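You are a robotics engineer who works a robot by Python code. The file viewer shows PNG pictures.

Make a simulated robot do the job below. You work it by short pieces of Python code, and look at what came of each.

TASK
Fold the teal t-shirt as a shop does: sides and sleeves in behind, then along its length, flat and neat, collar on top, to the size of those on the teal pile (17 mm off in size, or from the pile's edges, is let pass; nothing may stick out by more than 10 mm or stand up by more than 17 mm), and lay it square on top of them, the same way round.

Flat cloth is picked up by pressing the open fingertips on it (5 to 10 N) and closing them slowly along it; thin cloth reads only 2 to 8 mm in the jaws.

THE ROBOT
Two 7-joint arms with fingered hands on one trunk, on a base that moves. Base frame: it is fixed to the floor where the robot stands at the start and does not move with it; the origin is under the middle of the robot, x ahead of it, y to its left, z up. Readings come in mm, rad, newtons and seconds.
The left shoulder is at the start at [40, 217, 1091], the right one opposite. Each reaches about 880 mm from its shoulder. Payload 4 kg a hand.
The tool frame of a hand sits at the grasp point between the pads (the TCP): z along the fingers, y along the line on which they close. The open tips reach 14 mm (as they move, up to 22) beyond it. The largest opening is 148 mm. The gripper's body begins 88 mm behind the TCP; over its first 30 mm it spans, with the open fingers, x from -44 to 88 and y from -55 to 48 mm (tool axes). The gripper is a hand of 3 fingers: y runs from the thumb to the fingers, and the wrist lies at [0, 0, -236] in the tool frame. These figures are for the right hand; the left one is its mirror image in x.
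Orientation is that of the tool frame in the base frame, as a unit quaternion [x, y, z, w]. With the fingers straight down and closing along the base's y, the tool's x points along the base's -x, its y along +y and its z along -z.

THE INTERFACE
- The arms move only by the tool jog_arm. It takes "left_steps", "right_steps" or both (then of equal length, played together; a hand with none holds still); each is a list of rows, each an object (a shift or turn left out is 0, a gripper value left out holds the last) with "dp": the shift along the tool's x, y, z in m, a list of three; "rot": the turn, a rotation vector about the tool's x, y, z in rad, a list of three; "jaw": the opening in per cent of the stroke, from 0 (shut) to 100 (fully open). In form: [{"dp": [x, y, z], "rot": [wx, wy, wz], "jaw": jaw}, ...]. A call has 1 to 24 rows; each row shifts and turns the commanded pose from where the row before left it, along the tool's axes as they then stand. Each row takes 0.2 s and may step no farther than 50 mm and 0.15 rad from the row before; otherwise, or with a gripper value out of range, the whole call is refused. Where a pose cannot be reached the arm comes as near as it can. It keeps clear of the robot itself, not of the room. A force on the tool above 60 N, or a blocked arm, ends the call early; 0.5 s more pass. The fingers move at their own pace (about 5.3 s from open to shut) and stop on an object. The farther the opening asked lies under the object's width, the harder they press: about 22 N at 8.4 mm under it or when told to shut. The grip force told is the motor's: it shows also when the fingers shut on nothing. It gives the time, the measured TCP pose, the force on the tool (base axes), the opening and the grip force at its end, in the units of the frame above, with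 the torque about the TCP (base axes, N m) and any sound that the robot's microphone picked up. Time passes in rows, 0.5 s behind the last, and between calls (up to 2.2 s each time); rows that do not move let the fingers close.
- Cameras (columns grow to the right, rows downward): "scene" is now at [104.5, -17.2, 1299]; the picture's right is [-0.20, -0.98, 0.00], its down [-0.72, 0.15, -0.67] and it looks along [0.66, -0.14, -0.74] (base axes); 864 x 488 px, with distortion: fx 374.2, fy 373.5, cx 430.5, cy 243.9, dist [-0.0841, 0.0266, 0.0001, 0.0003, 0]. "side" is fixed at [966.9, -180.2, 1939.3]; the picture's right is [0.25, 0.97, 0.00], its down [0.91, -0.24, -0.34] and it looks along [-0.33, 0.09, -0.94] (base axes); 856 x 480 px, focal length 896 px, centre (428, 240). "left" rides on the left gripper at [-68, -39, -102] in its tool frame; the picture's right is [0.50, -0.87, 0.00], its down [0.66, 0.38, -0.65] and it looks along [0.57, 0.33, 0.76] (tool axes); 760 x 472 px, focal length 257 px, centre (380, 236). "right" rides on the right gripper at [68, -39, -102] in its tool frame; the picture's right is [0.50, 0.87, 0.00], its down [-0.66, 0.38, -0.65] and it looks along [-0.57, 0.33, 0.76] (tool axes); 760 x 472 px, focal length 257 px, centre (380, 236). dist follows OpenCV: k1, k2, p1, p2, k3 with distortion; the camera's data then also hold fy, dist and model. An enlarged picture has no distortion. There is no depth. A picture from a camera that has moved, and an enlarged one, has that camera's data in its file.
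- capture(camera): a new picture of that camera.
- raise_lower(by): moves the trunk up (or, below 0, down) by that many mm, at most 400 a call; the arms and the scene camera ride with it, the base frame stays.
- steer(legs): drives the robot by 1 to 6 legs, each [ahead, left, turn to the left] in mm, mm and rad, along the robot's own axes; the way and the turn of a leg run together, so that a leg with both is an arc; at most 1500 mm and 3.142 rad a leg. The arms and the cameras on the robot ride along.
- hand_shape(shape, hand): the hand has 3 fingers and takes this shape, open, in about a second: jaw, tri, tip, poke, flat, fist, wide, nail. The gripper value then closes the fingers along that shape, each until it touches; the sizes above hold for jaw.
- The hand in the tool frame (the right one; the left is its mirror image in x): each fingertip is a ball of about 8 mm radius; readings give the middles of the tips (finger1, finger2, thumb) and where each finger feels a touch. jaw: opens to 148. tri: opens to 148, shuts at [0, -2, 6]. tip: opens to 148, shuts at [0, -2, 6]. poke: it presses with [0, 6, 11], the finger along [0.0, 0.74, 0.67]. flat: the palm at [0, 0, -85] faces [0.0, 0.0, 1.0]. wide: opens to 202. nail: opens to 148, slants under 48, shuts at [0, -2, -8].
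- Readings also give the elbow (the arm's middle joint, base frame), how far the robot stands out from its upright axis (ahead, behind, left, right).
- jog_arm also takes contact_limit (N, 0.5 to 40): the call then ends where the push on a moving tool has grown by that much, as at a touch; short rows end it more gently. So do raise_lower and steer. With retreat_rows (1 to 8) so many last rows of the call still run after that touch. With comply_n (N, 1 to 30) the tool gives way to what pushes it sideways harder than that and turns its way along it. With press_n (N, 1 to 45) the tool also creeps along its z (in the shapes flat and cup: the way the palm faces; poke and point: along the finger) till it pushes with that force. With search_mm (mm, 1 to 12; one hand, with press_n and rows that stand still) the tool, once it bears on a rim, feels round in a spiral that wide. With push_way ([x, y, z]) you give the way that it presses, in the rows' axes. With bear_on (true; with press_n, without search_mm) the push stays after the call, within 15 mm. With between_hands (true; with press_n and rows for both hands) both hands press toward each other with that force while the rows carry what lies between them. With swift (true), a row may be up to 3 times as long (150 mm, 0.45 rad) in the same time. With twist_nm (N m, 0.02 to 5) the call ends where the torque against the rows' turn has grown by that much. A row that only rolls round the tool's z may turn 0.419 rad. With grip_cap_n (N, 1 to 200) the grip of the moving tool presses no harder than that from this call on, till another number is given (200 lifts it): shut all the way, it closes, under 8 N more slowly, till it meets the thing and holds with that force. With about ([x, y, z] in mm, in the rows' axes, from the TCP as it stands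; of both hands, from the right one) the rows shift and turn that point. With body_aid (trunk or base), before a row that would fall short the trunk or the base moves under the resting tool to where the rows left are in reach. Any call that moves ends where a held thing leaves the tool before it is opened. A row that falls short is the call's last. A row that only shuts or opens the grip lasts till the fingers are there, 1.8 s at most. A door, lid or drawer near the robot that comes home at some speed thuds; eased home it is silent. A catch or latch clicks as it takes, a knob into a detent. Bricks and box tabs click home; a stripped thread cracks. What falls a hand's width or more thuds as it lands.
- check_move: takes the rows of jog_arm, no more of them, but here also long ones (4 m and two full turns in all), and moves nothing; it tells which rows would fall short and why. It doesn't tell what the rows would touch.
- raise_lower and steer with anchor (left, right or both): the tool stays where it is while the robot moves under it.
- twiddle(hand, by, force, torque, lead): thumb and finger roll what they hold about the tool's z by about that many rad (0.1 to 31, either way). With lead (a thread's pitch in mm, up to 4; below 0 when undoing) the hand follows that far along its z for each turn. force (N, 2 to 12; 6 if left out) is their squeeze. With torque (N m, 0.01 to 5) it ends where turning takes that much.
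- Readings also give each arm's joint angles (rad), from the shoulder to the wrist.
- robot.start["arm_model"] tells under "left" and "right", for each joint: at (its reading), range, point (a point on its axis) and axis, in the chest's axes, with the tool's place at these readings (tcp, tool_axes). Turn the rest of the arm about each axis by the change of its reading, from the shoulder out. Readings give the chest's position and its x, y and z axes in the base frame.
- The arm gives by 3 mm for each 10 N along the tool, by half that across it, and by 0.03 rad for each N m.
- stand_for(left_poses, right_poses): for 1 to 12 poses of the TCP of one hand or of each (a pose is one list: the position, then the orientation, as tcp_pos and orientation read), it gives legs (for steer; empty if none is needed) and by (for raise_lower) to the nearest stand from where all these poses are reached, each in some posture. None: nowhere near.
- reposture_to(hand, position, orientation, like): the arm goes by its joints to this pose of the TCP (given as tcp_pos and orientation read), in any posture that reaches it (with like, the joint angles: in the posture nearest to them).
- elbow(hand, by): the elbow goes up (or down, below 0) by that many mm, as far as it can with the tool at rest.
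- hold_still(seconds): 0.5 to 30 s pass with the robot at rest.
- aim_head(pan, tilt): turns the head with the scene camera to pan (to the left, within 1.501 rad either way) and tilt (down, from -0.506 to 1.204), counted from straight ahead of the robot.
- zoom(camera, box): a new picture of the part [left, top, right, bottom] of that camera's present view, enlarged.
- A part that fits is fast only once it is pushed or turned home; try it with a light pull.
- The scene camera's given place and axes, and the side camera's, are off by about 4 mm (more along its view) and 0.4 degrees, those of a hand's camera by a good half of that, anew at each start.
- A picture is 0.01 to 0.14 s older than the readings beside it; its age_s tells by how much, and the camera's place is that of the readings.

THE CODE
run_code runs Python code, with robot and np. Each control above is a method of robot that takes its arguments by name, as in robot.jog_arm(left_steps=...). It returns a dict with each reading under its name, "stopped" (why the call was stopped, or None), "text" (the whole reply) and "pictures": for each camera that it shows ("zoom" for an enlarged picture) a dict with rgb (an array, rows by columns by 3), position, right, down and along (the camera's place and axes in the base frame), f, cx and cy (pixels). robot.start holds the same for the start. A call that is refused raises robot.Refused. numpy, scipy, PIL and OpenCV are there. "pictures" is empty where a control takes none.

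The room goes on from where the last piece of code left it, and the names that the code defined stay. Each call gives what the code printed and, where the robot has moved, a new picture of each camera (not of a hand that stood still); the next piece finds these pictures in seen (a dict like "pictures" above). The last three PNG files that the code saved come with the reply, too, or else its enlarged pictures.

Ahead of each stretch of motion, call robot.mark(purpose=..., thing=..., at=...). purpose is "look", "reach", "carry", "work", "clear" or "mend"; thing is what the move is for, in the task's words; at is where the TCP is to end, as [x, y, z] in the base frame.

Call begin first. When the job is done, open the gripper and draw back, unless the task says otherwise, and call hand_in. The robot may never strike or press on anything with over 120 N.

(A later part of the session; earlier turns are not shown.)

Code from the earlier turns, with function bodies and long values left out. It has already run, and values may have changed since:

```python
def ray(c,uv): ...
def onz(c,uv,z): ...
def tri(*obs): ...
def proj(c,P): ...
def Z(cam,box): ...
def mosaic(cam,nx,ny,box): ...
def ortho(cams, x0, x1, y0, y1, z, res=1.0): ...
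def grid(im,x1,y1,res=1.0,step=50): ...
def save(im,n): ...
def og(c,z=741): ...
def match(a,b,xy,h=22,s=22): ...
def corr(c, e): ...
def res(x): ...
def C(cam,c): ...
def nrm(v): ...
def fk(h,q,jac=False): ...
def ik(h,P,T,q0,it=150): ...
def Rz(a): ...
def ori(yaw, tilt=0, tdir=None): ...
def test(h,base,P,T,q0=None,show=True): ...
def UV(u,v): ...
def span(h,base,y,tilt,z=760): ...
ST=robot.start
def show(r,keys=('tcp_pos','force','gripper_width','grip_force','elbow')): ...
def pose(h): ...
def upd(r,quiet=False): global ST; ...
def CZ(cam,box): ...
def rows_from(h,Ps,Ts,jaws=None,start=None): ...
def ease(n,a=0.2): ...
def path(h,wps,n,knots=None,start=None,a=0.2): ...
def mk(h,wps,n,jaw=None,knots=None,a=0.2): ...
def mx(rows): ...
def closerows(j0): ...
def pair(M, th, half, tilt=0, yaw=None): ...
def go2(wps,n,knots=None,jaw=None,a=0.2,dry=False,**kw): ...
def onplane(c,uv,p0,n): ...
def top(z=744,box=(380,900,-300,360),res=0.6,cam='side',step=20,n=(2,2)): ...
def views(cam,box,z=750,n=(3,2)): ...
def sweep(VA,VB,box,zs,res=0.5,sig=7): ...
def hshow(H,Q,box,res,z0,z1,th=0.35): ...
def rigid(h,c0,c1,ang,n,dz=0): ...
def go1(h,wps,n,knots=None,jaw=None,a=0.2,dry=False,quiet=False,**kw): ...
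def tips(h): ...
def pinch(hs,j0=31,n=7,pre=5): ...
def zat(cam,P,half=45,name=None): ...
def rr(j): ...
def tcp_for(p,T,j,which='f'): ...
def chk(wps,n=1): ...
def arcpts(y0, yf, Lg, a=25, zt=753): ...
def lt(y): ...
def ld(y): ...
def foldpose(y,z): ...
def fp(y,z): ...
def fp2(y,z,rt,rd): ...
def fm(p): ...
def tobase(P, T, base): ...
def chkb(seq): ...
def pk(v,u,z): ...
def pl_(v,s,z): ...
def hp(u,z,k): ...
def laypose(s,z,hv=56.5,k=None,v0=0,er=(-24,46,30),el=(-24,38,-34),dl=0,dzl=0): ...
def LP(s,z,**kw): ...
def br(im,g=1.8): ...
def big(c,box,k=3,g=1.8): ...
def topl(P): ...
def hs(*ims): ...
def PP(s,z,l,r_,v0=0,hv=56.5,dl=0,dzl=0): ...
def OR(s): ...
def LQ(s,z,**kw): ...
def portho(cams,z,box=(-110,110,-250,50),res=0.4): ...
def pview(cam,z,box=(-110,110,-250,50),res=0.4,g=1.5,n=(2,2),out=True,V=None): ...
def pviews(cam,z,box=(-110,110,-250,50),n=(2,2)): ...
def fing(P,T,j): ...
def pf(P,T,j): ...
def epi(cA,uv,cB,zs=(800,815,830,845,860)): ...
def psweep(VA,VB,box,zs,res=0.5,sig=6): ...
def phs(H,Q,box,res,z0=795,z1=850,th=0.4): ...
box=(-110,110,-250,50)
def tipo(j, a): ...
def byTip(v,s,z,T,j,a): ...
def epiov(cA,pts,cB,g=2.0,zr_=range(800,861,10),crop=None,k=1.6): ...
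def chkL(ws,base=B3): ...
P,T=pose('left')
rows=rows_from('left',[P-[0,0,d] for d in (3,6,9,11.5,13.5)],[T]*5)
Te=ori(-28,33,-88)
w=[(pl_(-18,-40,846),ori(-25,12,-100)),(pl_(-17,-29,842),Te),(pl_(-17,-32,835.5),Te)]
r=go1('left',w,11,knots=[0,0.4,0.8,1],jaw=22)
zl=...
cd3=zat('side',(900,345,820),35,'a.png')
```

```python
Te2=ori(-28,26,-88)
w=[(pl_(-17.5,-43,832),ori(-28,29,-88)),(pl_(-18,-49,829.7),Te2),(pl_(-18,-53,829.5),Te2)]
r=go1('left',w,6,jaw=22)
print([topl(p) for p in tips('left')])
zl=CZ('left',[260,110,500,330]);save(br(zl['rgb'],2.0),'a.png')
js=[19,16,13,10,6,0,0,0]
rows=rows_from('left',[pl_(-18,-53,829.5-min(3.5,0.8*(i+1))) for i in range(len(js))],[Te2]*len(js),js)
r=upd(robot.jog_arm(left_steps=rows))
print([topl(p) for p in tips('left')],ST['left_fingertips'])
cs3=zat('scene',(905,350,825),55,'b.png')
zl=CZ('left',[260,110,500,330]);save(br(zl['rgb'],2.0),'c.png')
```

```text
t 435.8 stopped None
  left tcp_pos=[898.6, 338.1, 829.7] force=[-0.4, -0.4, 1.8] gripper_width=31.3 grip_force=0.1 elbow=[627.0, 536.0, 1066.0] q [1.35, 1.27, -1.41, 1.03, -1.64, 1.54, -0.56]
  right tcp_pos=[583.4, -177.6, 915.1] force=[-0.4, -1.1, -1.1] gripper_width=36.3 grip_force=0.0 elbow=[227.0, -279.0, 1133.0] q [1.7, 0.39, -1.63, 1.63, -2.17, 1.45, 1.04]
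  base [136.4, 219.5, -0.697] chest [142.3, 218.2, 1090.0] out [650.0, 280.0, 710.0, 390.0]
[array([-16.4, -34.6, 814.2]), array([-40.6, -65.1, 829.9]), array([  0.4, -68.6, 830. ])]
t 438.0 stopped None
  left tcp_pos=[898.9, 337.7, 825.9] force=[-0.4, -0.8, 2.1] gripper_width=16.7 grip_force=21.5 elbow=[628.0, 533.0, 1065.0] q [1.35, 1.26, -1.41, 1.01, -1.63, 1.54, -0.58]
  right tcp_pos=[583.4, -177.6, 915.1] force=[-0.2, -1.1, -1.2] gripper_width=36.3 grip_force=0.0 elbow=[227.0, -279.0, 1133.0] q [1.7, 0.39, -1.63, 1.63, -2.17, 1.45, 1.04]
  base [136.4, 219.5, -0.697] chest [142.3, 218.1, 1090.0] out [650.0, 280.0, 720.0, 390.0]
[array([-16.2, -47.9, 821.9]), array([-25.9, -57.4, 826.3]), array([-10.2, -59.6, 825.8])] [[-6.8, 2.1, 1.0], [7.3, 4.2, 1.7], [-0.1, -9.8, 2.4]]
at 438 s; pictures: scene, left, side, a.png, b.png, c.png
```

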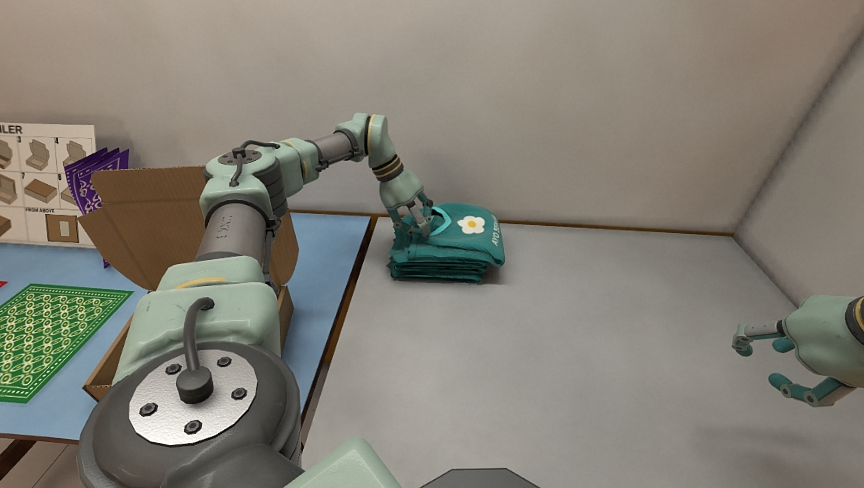

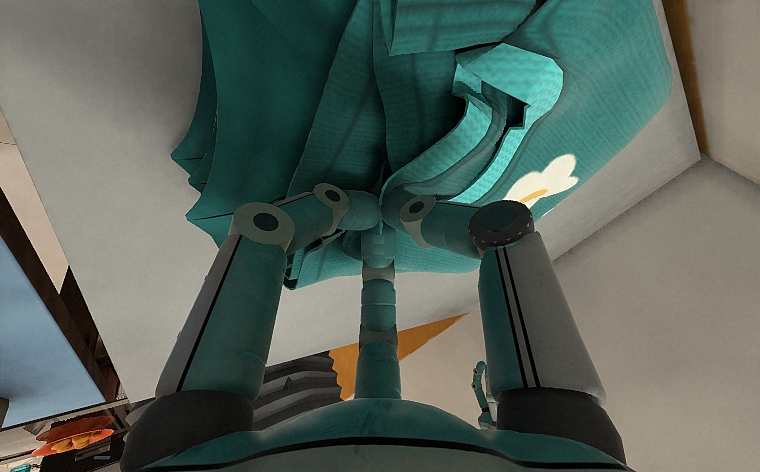

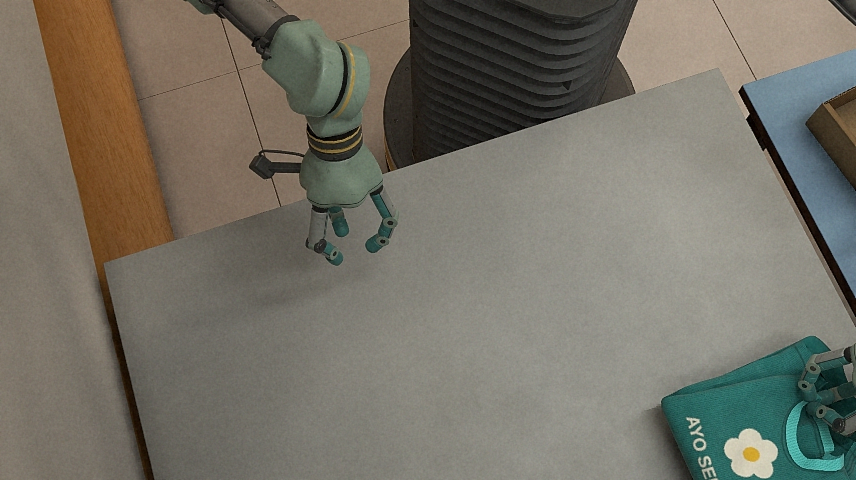

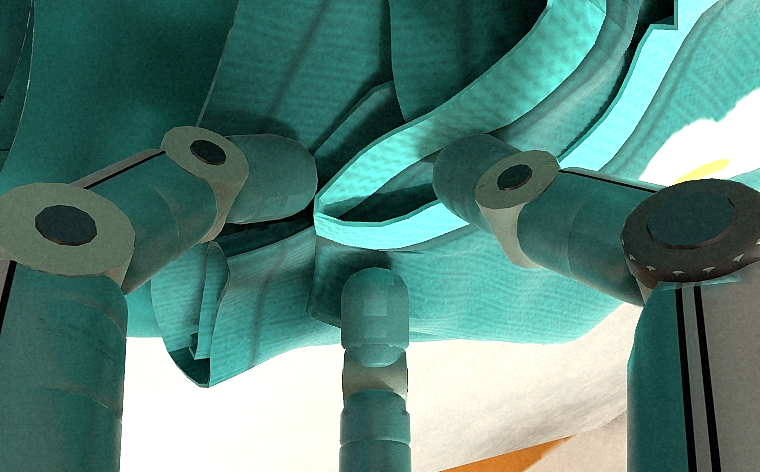

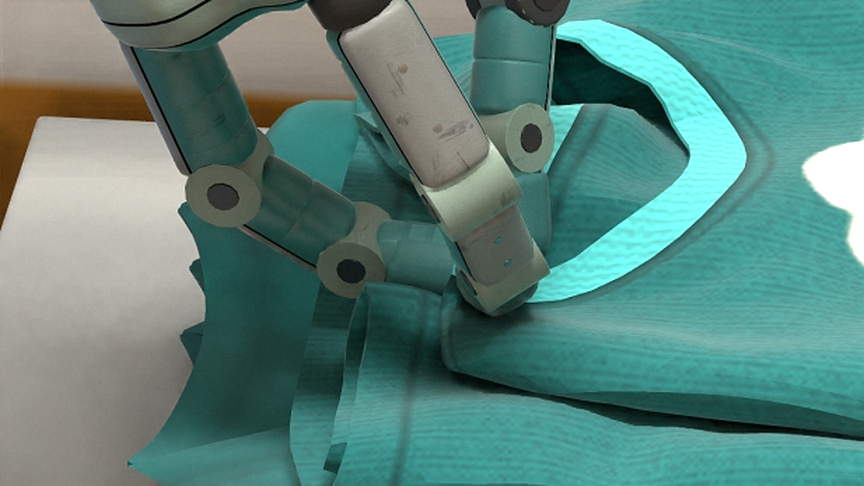

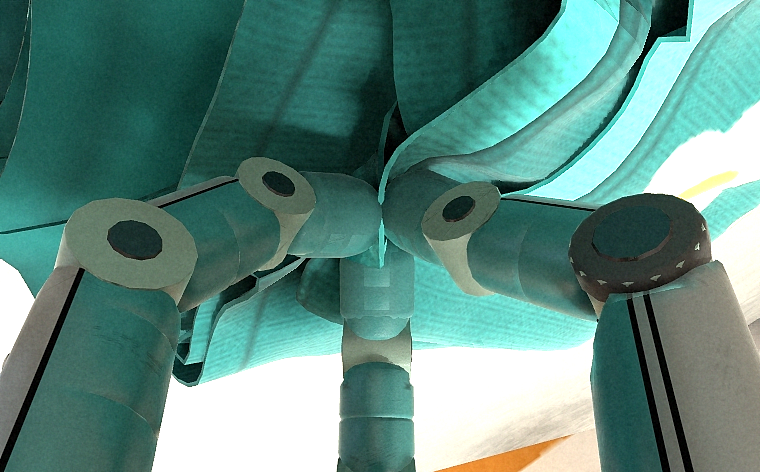

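```python
robot.mark(purpose='work',thing='teal t-shirt',at=[round(v) for v in pl_(-50,10,832)])
w=[(pl_(-19,-50,838),Te2),(pl_(-28,-32,845),ori(-28,30,-86))]
r=go1('left',w,8)
cs3=zat('scene',(915,290,810),110,'a.png')
zl=CZ('left',[220,40,560,330]);save(br(zl['rgb'],2.0),'b.png')
save(pview('side',820,box=(-110,110,-250,40),res=0.4),'c.png')
```

```text
t 440.3 stopped None
  left tcp_pos=[886.8, 357.8, 845.1] force=[-0.1, -1.6, 1.9] gripper_width=16.7 grip_force=22.4 elbow=[608.0, 567.0, 1071.0] q [1.32, 1.37, -1.37, 1.12, -1.56, 1.49, -0.57]
  right tcp_pos=[583.2, -177.8, 915.1] force=[-0.2, -0.9, -0.9] gripper_width=36.3 grip_force=0.1 elbow=[227.0, -279.0, 1133.0] q [1.7, 0.39, -1.63, 1.63, -2.17, 1.45, 1.04]
  base [136.4, 219.5, -0.697] chest [142.0, 218.1, 1090.0] out [650.0, 280.0, 720.0, 390.0]
at 440 s; pictures: scene, left, side, a.png, b.png, c.png
```

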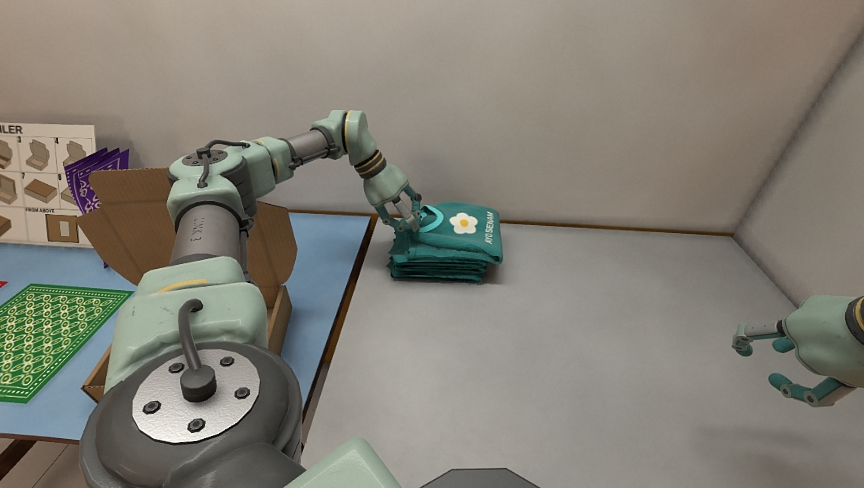

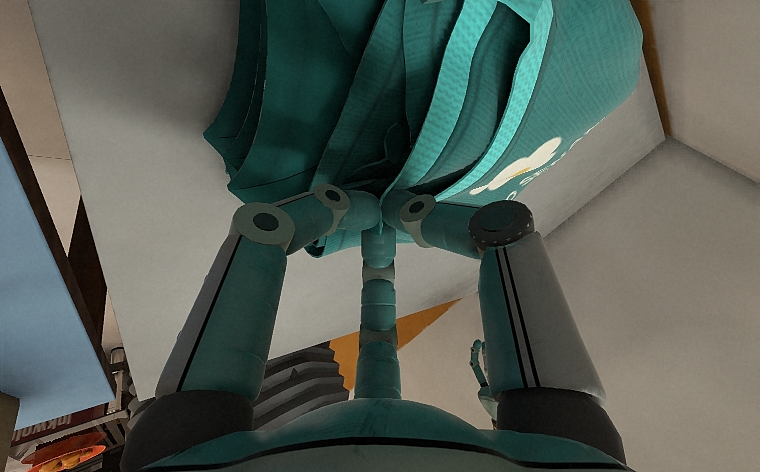

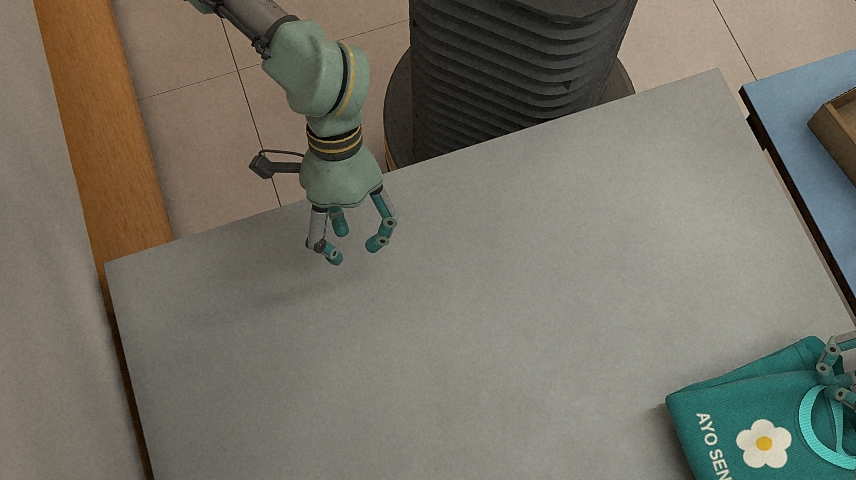

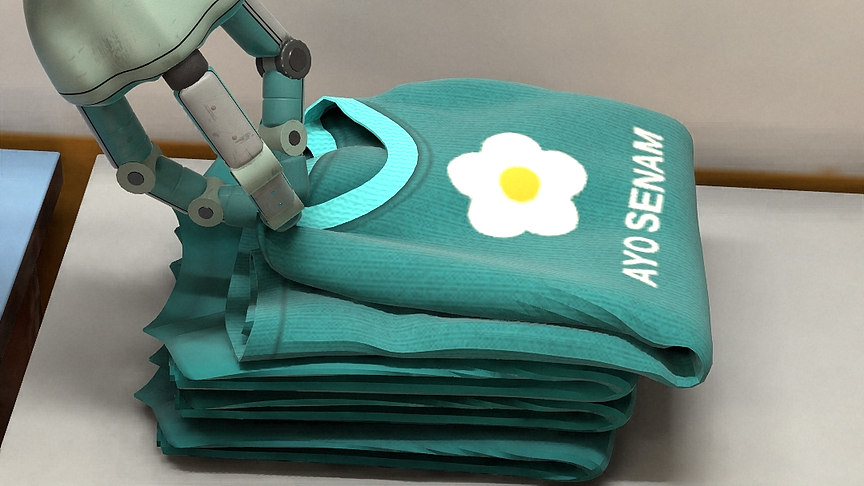

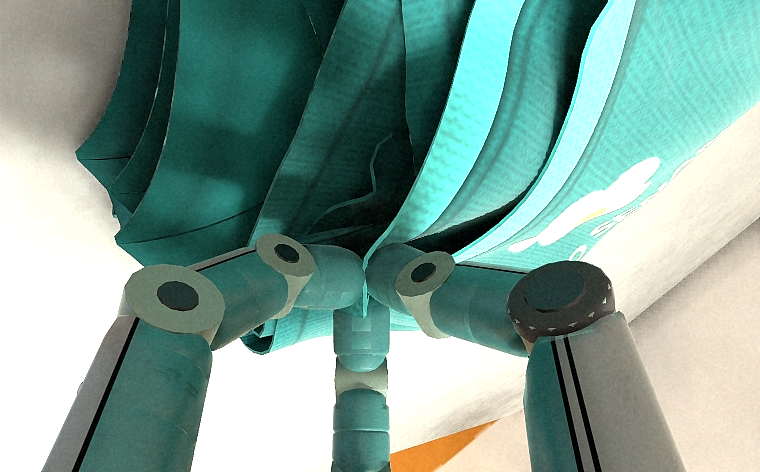

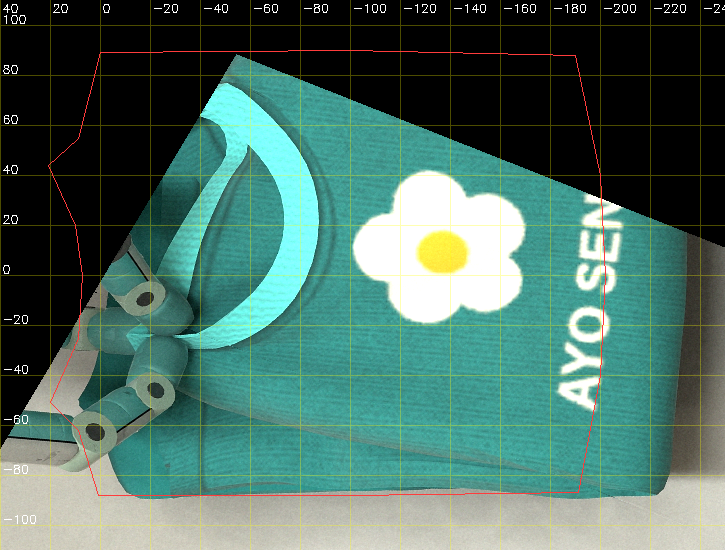

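```python
w=[(pl_(-42,-14,856),ori(-28,33,-78)),(pl_(-60,2,853),ori(-28,35,-72))]
r=go1('left',w,11)
cs3=zat('scene',(915,290,810),110,'a.png')
zl=CZ('left',[220,0,600,330]);save(br(zl['rgb'],2.0),'b.png')
save(pview('side',820,box=(-110,110,-250,40),res=0.4),'c.png')
```

```text
t 443.0 stopped None
  left tcp_pos=[851.0, 388.2, 853.0] force=[-0.9, -2.1, 2.5] gripper_width=16.7 grip_force=22.1 elbow=[554.0, 631.0, 1090.0] q [1.22, 1.61, -1.37, 1.44, -1.38, 1.16, -0.46]
  right tcp_pos=[583.3, -177.7, 915.0] force=[-0.3, -1.2, -1.2] gripper_width=36.3 grip_force=0.0 elbow=[227.0, -279.0, 1133.0] q [1.7, 0.39, -1.63, 1.63, -2.17, 1.45, 1.04]
  base [136.4, 219.5, -0.697] chest [141.9, 218.5, 1090.0] out [650.0, 280.0, 720.0, 390.0]
at 443 s; pictures: scene, left, side, a.png, b.png, c.png
```

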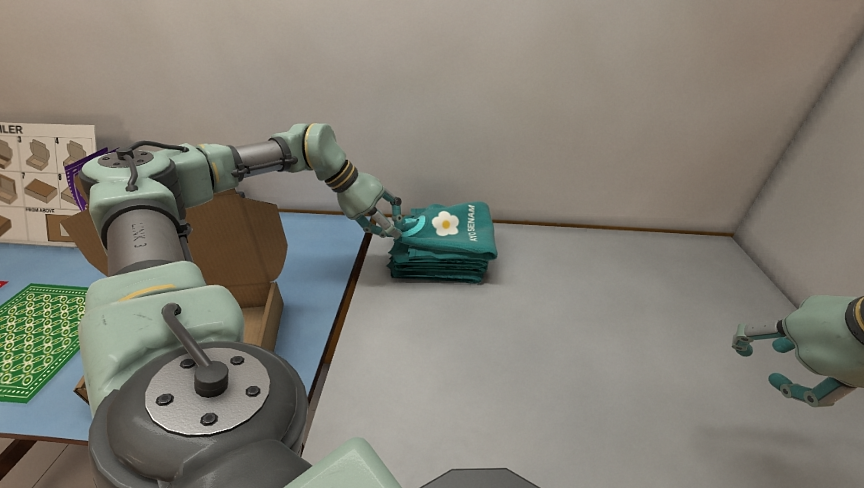

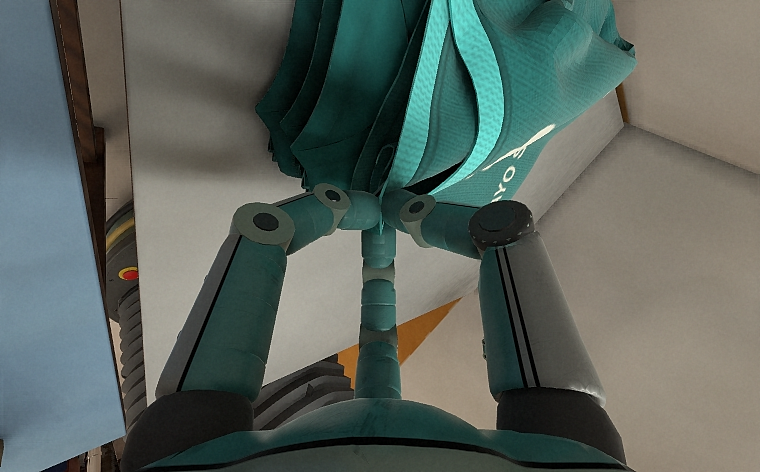

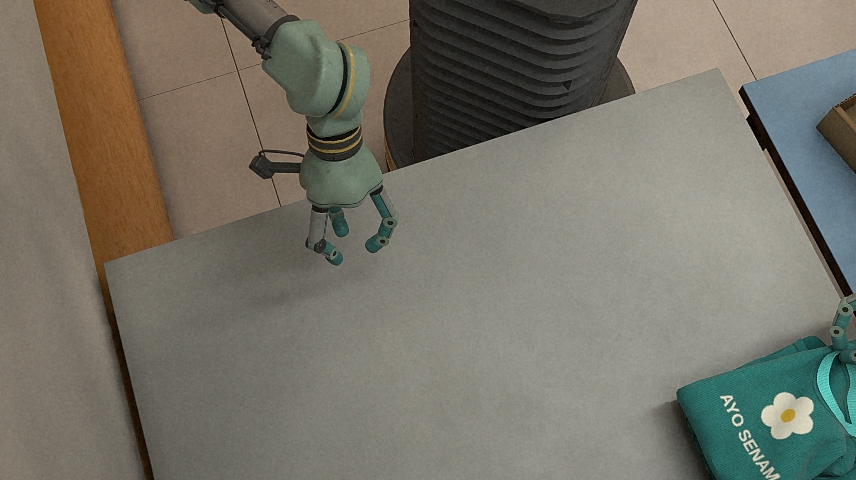

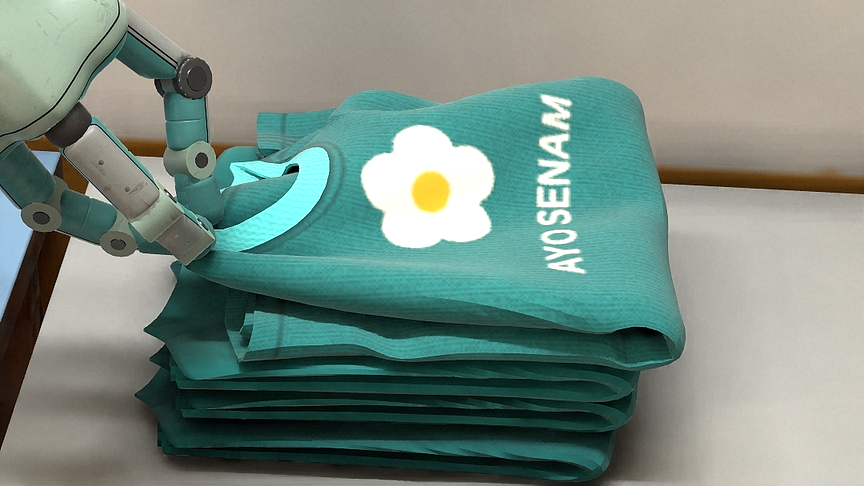

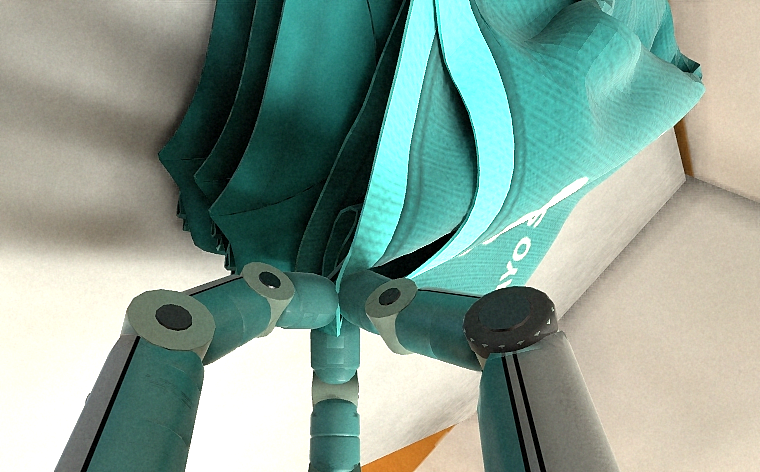

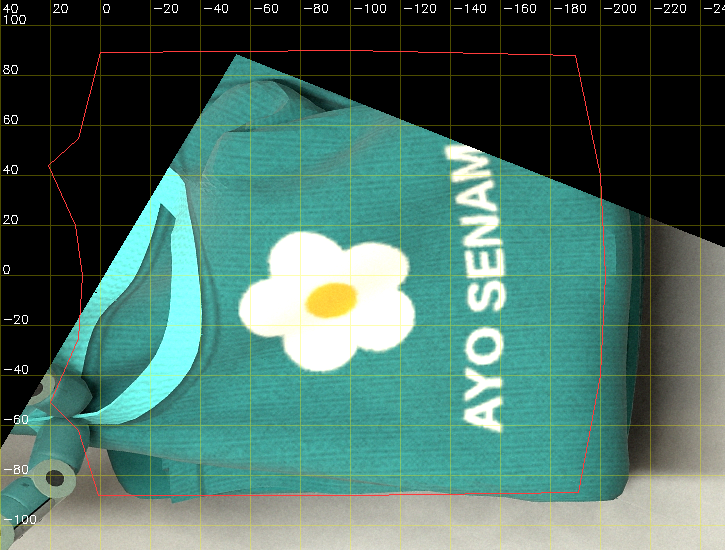

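```python
Te3=ori(-28,35,-80)
w=[(pl_(-57,6,839),Te3),(pl_(-47,10,829),Te3)]
r=go1('left',w,7,quiet=True)
cs3=zat('scene',(900,340,810),70,'a.png')
w=[(pl_(-47,12,832),Te3),(pl_(-47,24,840),Te3),(pl_(-30,30,866),ori(-25,33,-75)),(pl_(20,10,880),ori(-20,30,-65))]
robot.mark(purpose='clear',thing='teal t-shirt',at=[round(v) for v in w[-1][0]])
r=go1('left',w,16,knots=[0,0.28,0.46,0.7,1],jaw=list(np.minimum(30,np.arange(1,17)*3.8)))
cs2=zat('scene',(915,290,810),110,'b.png')
save(pview('side',820,box=(-110,110,-250,40),res=0.4),'c.png')
```

```text
t 449.3 stopped None
  left tcp_pos=[928.6, 405.6, 880.4] force=[-1.2, -0.7, 1.7] gripper_width=42.8 grip_force=0.0 elbow=[602.0, 577.0, 1079.0] q [1.34, 1.4, -1.28, 1.05, -1.68, 1.48, -0.5]
  right tcp_pos=[583.4, -177.5, 915.2] force=[0.0, -0.9, -1.1] gripper_width=36.3 grip_force=0.0 elbow=[227.0, -279.0, 1133.0] q [1.7, 0.39, -1.63, 1.63, -2.17, 1.45, 1.04]
  base [136.4, 219.5, -0.697] chest [142.2, 218.4, 1090.0] out [650.0, 280.0, 780.0, 390.0]
at 449 s; pictures: scene, left, side, a.png, b.png, c.png
```

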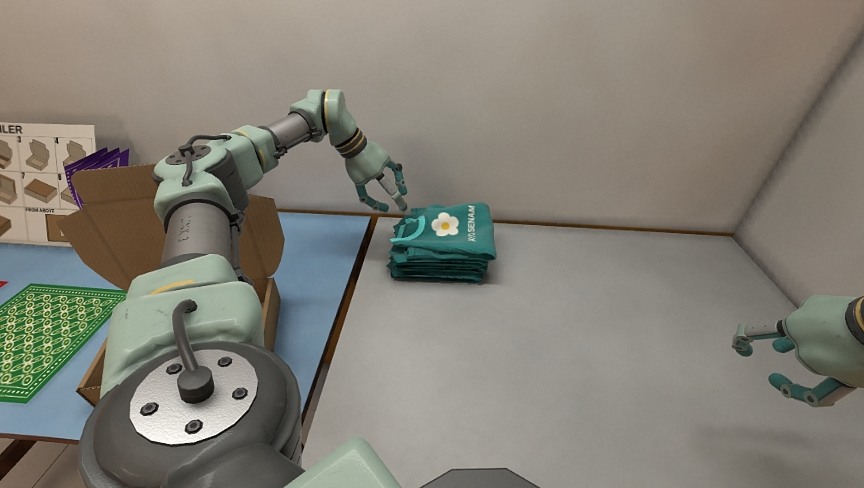

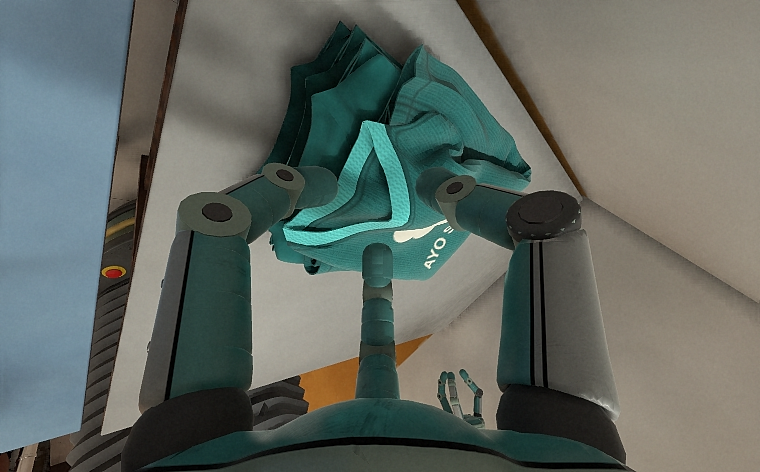

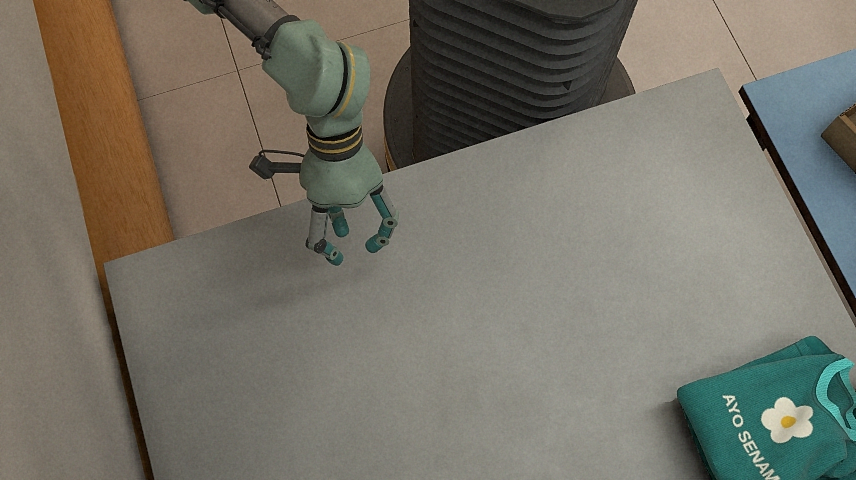

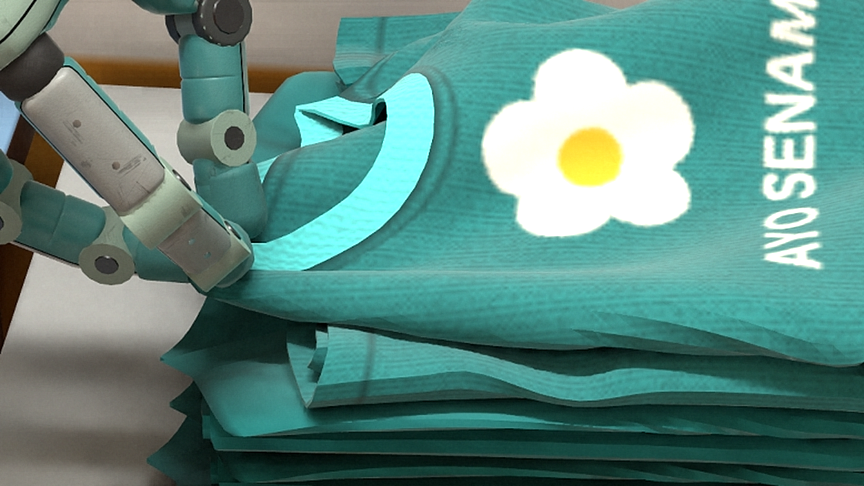

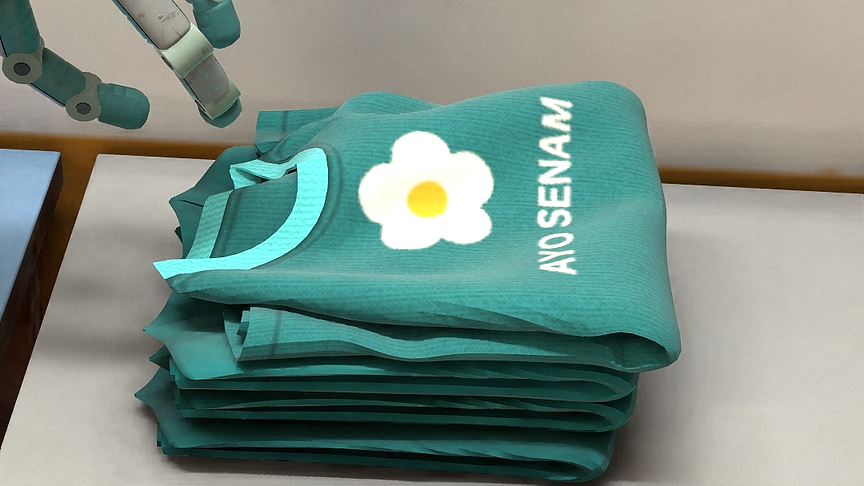

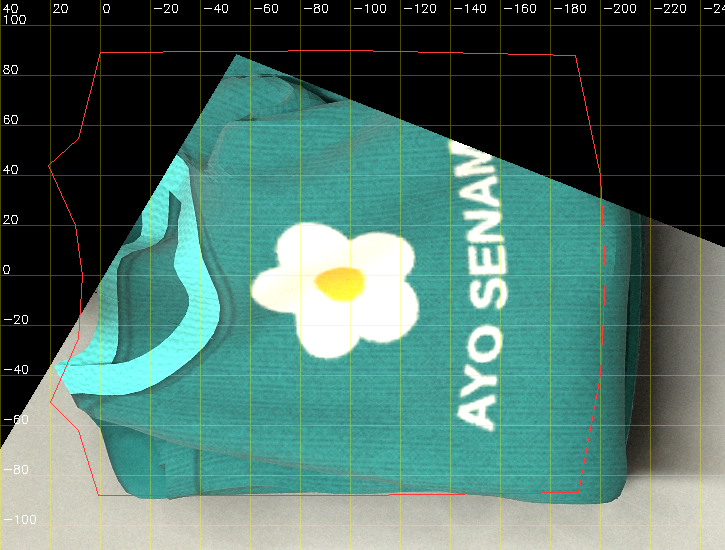

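```python
zl=CZ('left',[330,30,560,210]);save(br(zl['rgb'],2.0),'a.png')
cs3=zat('scene',(965,330,820),55,'b.png')
VL=pviews('left',815,box,(2,2))
save(pview('left',822,V=VL,g=2),'c.png')
```

```text
at 449 s; pictures: a.png, b.png, c.png
```

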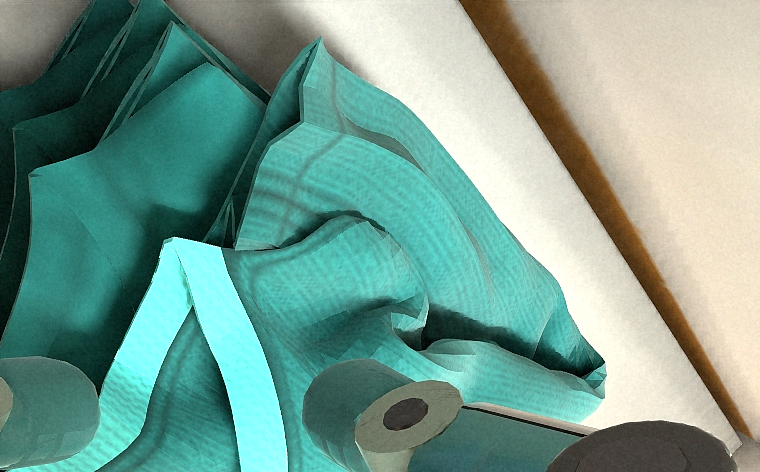

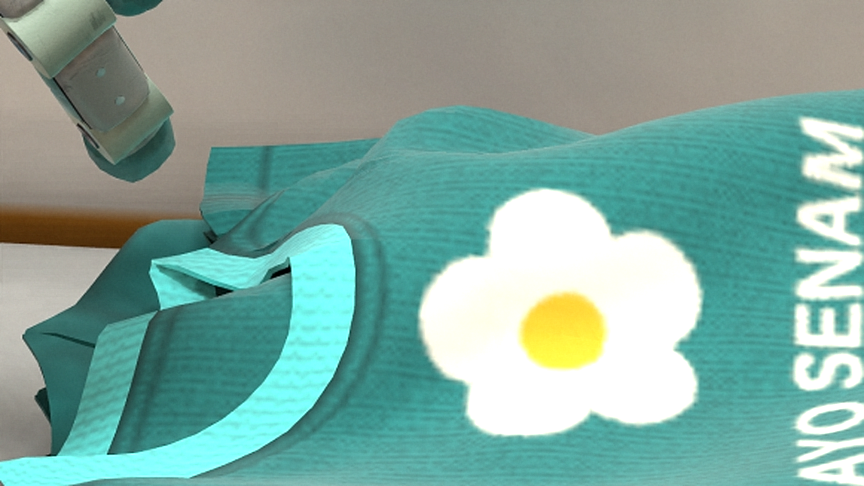

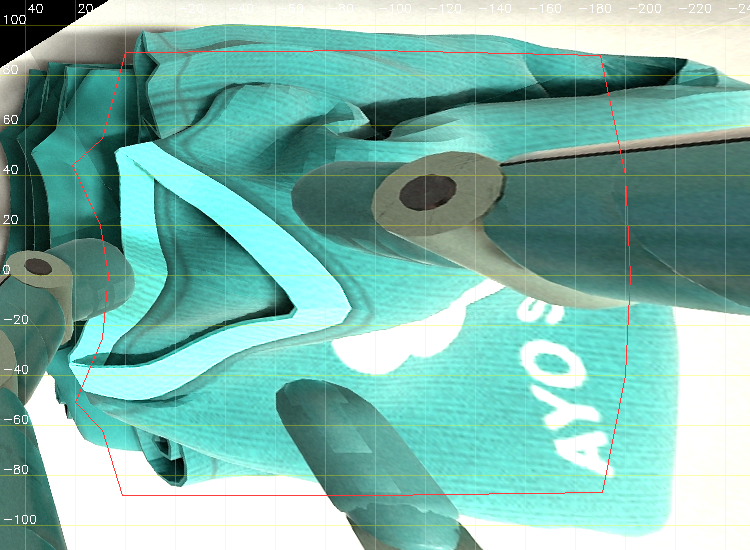

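```python
p,e=tri((cs3,(152,262)),(zl,(166,240)));print(topl(p),e)
save(epiov(zl,{'A':(358,217),'B':(300,243),'C':(222,247),'D':(420,295),'E':(390,250),'F':(303,123),'G':(320,38),'H':(237,248),'I':(400,315)},cs3,g=1.5,zr_=range(800,846,5),k=1.4),'a.png')
cd3=zat('side',(965,345,825),30,'b.png')
```

```text
[ 48.2  -4.9 811. ] [1.0, 1.0]
at 449 s; pictures: a.png, b.png
```

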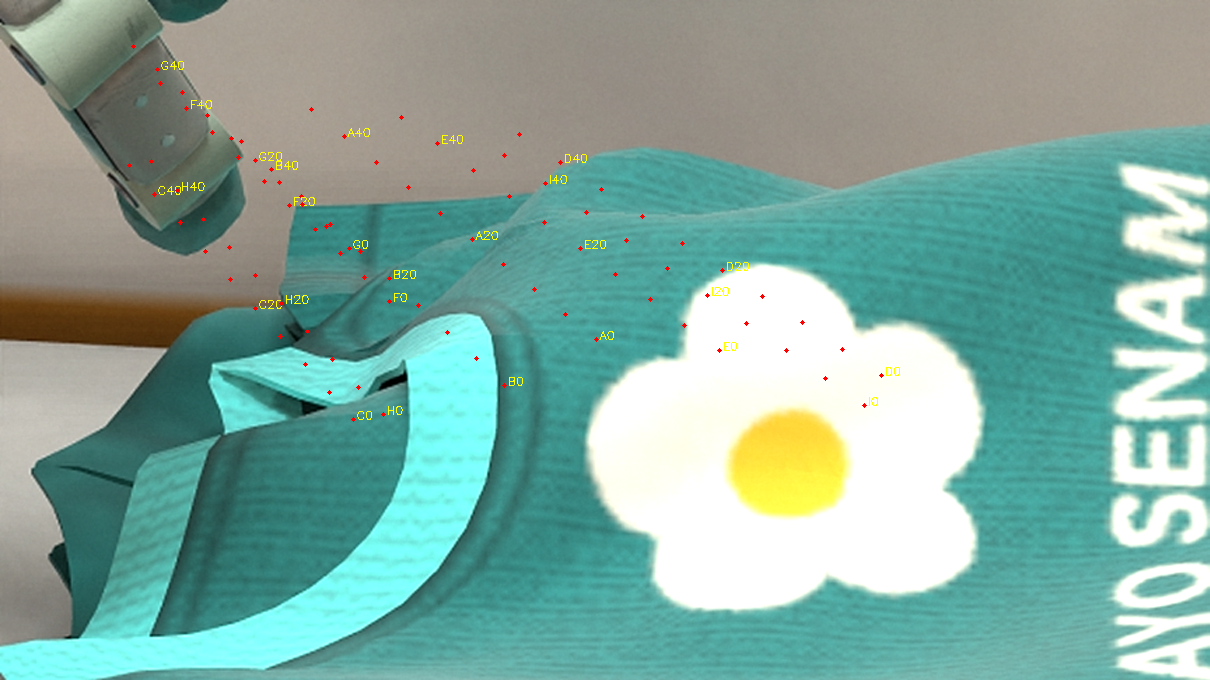

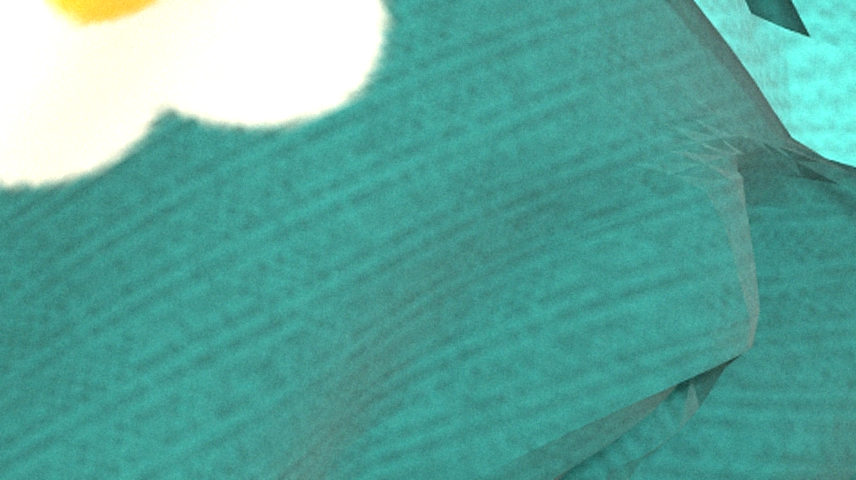

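```python
Tg=ori(-20,19,-58);Jg=27
Pg=pl_(68,-56,835)
print([topl(Pg+Tg@tipo(Jg,a)) for a in (30,150,270)])
print(chk([((Pg,Tg),pose('right')),((pl_(70,-50,850),Tg),pose('right')),((pl_(84,-5,846),ori(-20,28,-52)),pose('right')),((pl_(82,-2,828),ori(-20,28,-52)),pose('right'))]).split('\n')[0])
robot.mark(purpose='reach',thing='teal t-shirt',at=[round(v) for v in Pg])
r=go1('left',[(pl_(64,-44,862),ori(-20,21,-58)),(Pg,Tg)],11,knots=[0,0.62,1],jaw=Jg)
if r:
    print([topl(p) for p in tips('left')])
    cs3=zat('scene',(965,330,820),55,'a.png')
    zl=CZ('left',[260,110,500,330]);save(br(zl['rgb'],2.0),'b.png')
```

```text
[array([ 45.5, -72.7, 830.6]), array([ 68. , -31.3, 821. ]), array([ 93. , -69.3, 836.4])]
every row is in reach
t 452.9 stopped None
  left tcp_pos=[985.1, 346.2, 834.8] force=[-0.4, -0.8, 1.4] gripper_width=40.6 grip_force=0.0 elbow=[662.0, 444.0, 1069.0] q [1.45, 1.0, -1.38, 0.53, -1.91, 1.58, -0.63]
  right tcp_pos=[583.4, -177.5, 915.2] force=[0.2, -0.9, -1.3] gripper_width=36.3 grip_force=0.1 elbow=[227.0, -279.0, 1133.0] q [1.7, 0.39, -1.63, 1.63, -2.18, 1.45, 1.04]
  base [136.4, 219.5, -0.697] chest [142.5, 217.9, 1090.0] out [650.0, 280.0, 760.0, 390.0]
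[array([ 67. , -30.3, 820.3]), array([ 45.2, -71.2, 832.3]), array([ 92.4, -68.7, 836.1])]
at 453 s; pictures: scene, left, side, a.png, b.png
```

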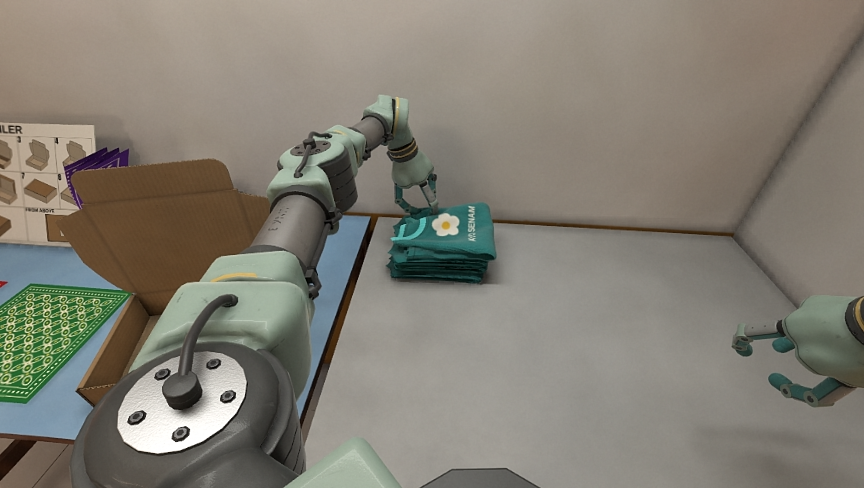

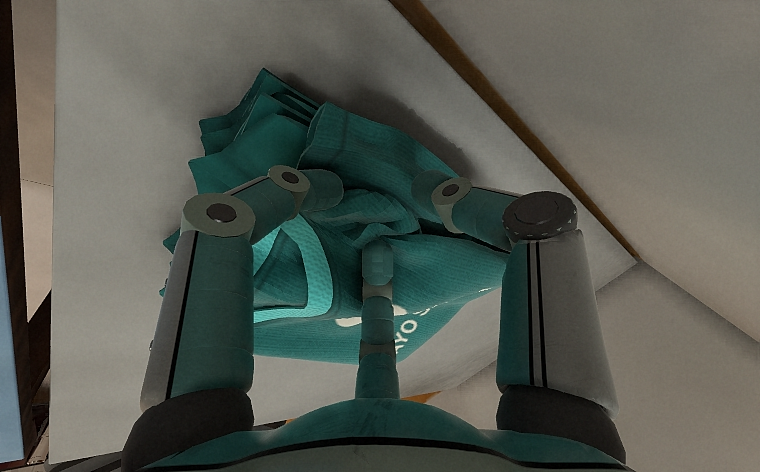

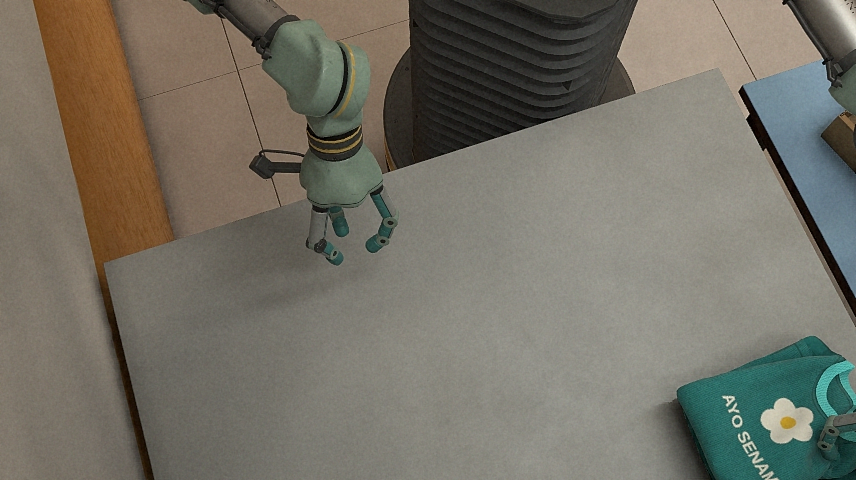

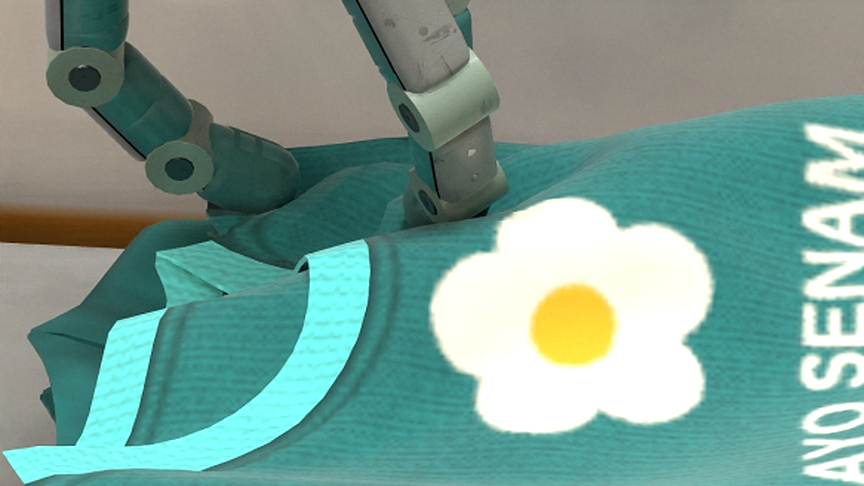

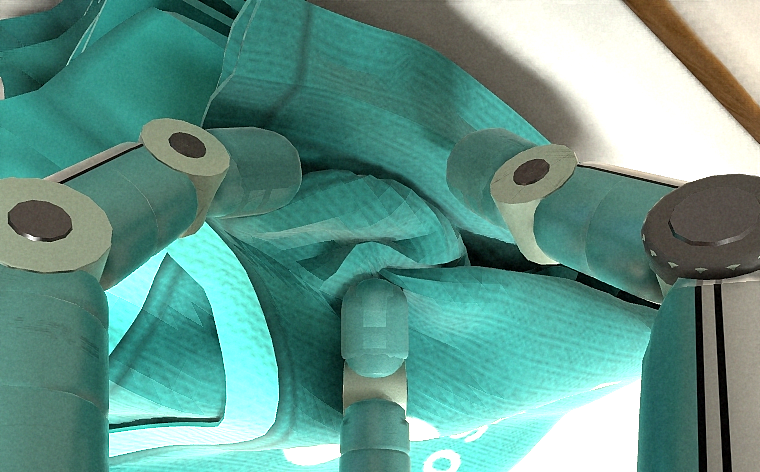

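```python
js=[24,21,18,15,12,9,5,0,0,0]
rows=rows_from('left',[pl_(68,-55,835-min(9.5,1.6*(i+1))) for i in range(len(js))],[Tg]*len(js),js)
r=upd(robot.jog_arm(left_steps=rows))
print([topl(p) for p in tips('left')],ST['left_fingertips'])
zl=CZ('left',[260,110,500,330]);save(br(zl['rgb'],2.0),'a.png')
cs3=zat('scene',(965,330,820),55,'b.png')
```

```text
t 455.4 stopped None
  left tcp_pos=[984.3, 345.9, 826.0] force=[-0.8, -0.5, 2.6] gripper_width=14.3 grip_force=22.2 elbow=[661.0, 448.0, 1064.0] q [1.42, 1.01, -1.36, 0.56, -1.9, 1.55, -0.61]
  right tcp_pos=[583.4, -177.6, 915.1] force=[0.1, -0.7, -1.2] gripper_width=36.3 grip_force=0.0 elbow=[227.0, -279.0, 1133.0] q [1.7, 0.39, -1.63, 1.63, -2.18, 1.45, 1.04]
  base [136.4, 219.5, -0.697] chest [142.4, 217.8, 1090.0] out [650.0, 280.0, 760.0, 390.0]
[array([ 68. , -48. , 820.8]), array([ 61.6, -60.8, 824.7]), array([ 77.1, -60.7, 824.6])] [[-7.9, 4.2, 2.7], [6.8, 3.5, 1.9], [-0.4, -10.1, 4.1]]
at 455 s; pictures: scene, left, side, a.png, b.png
```

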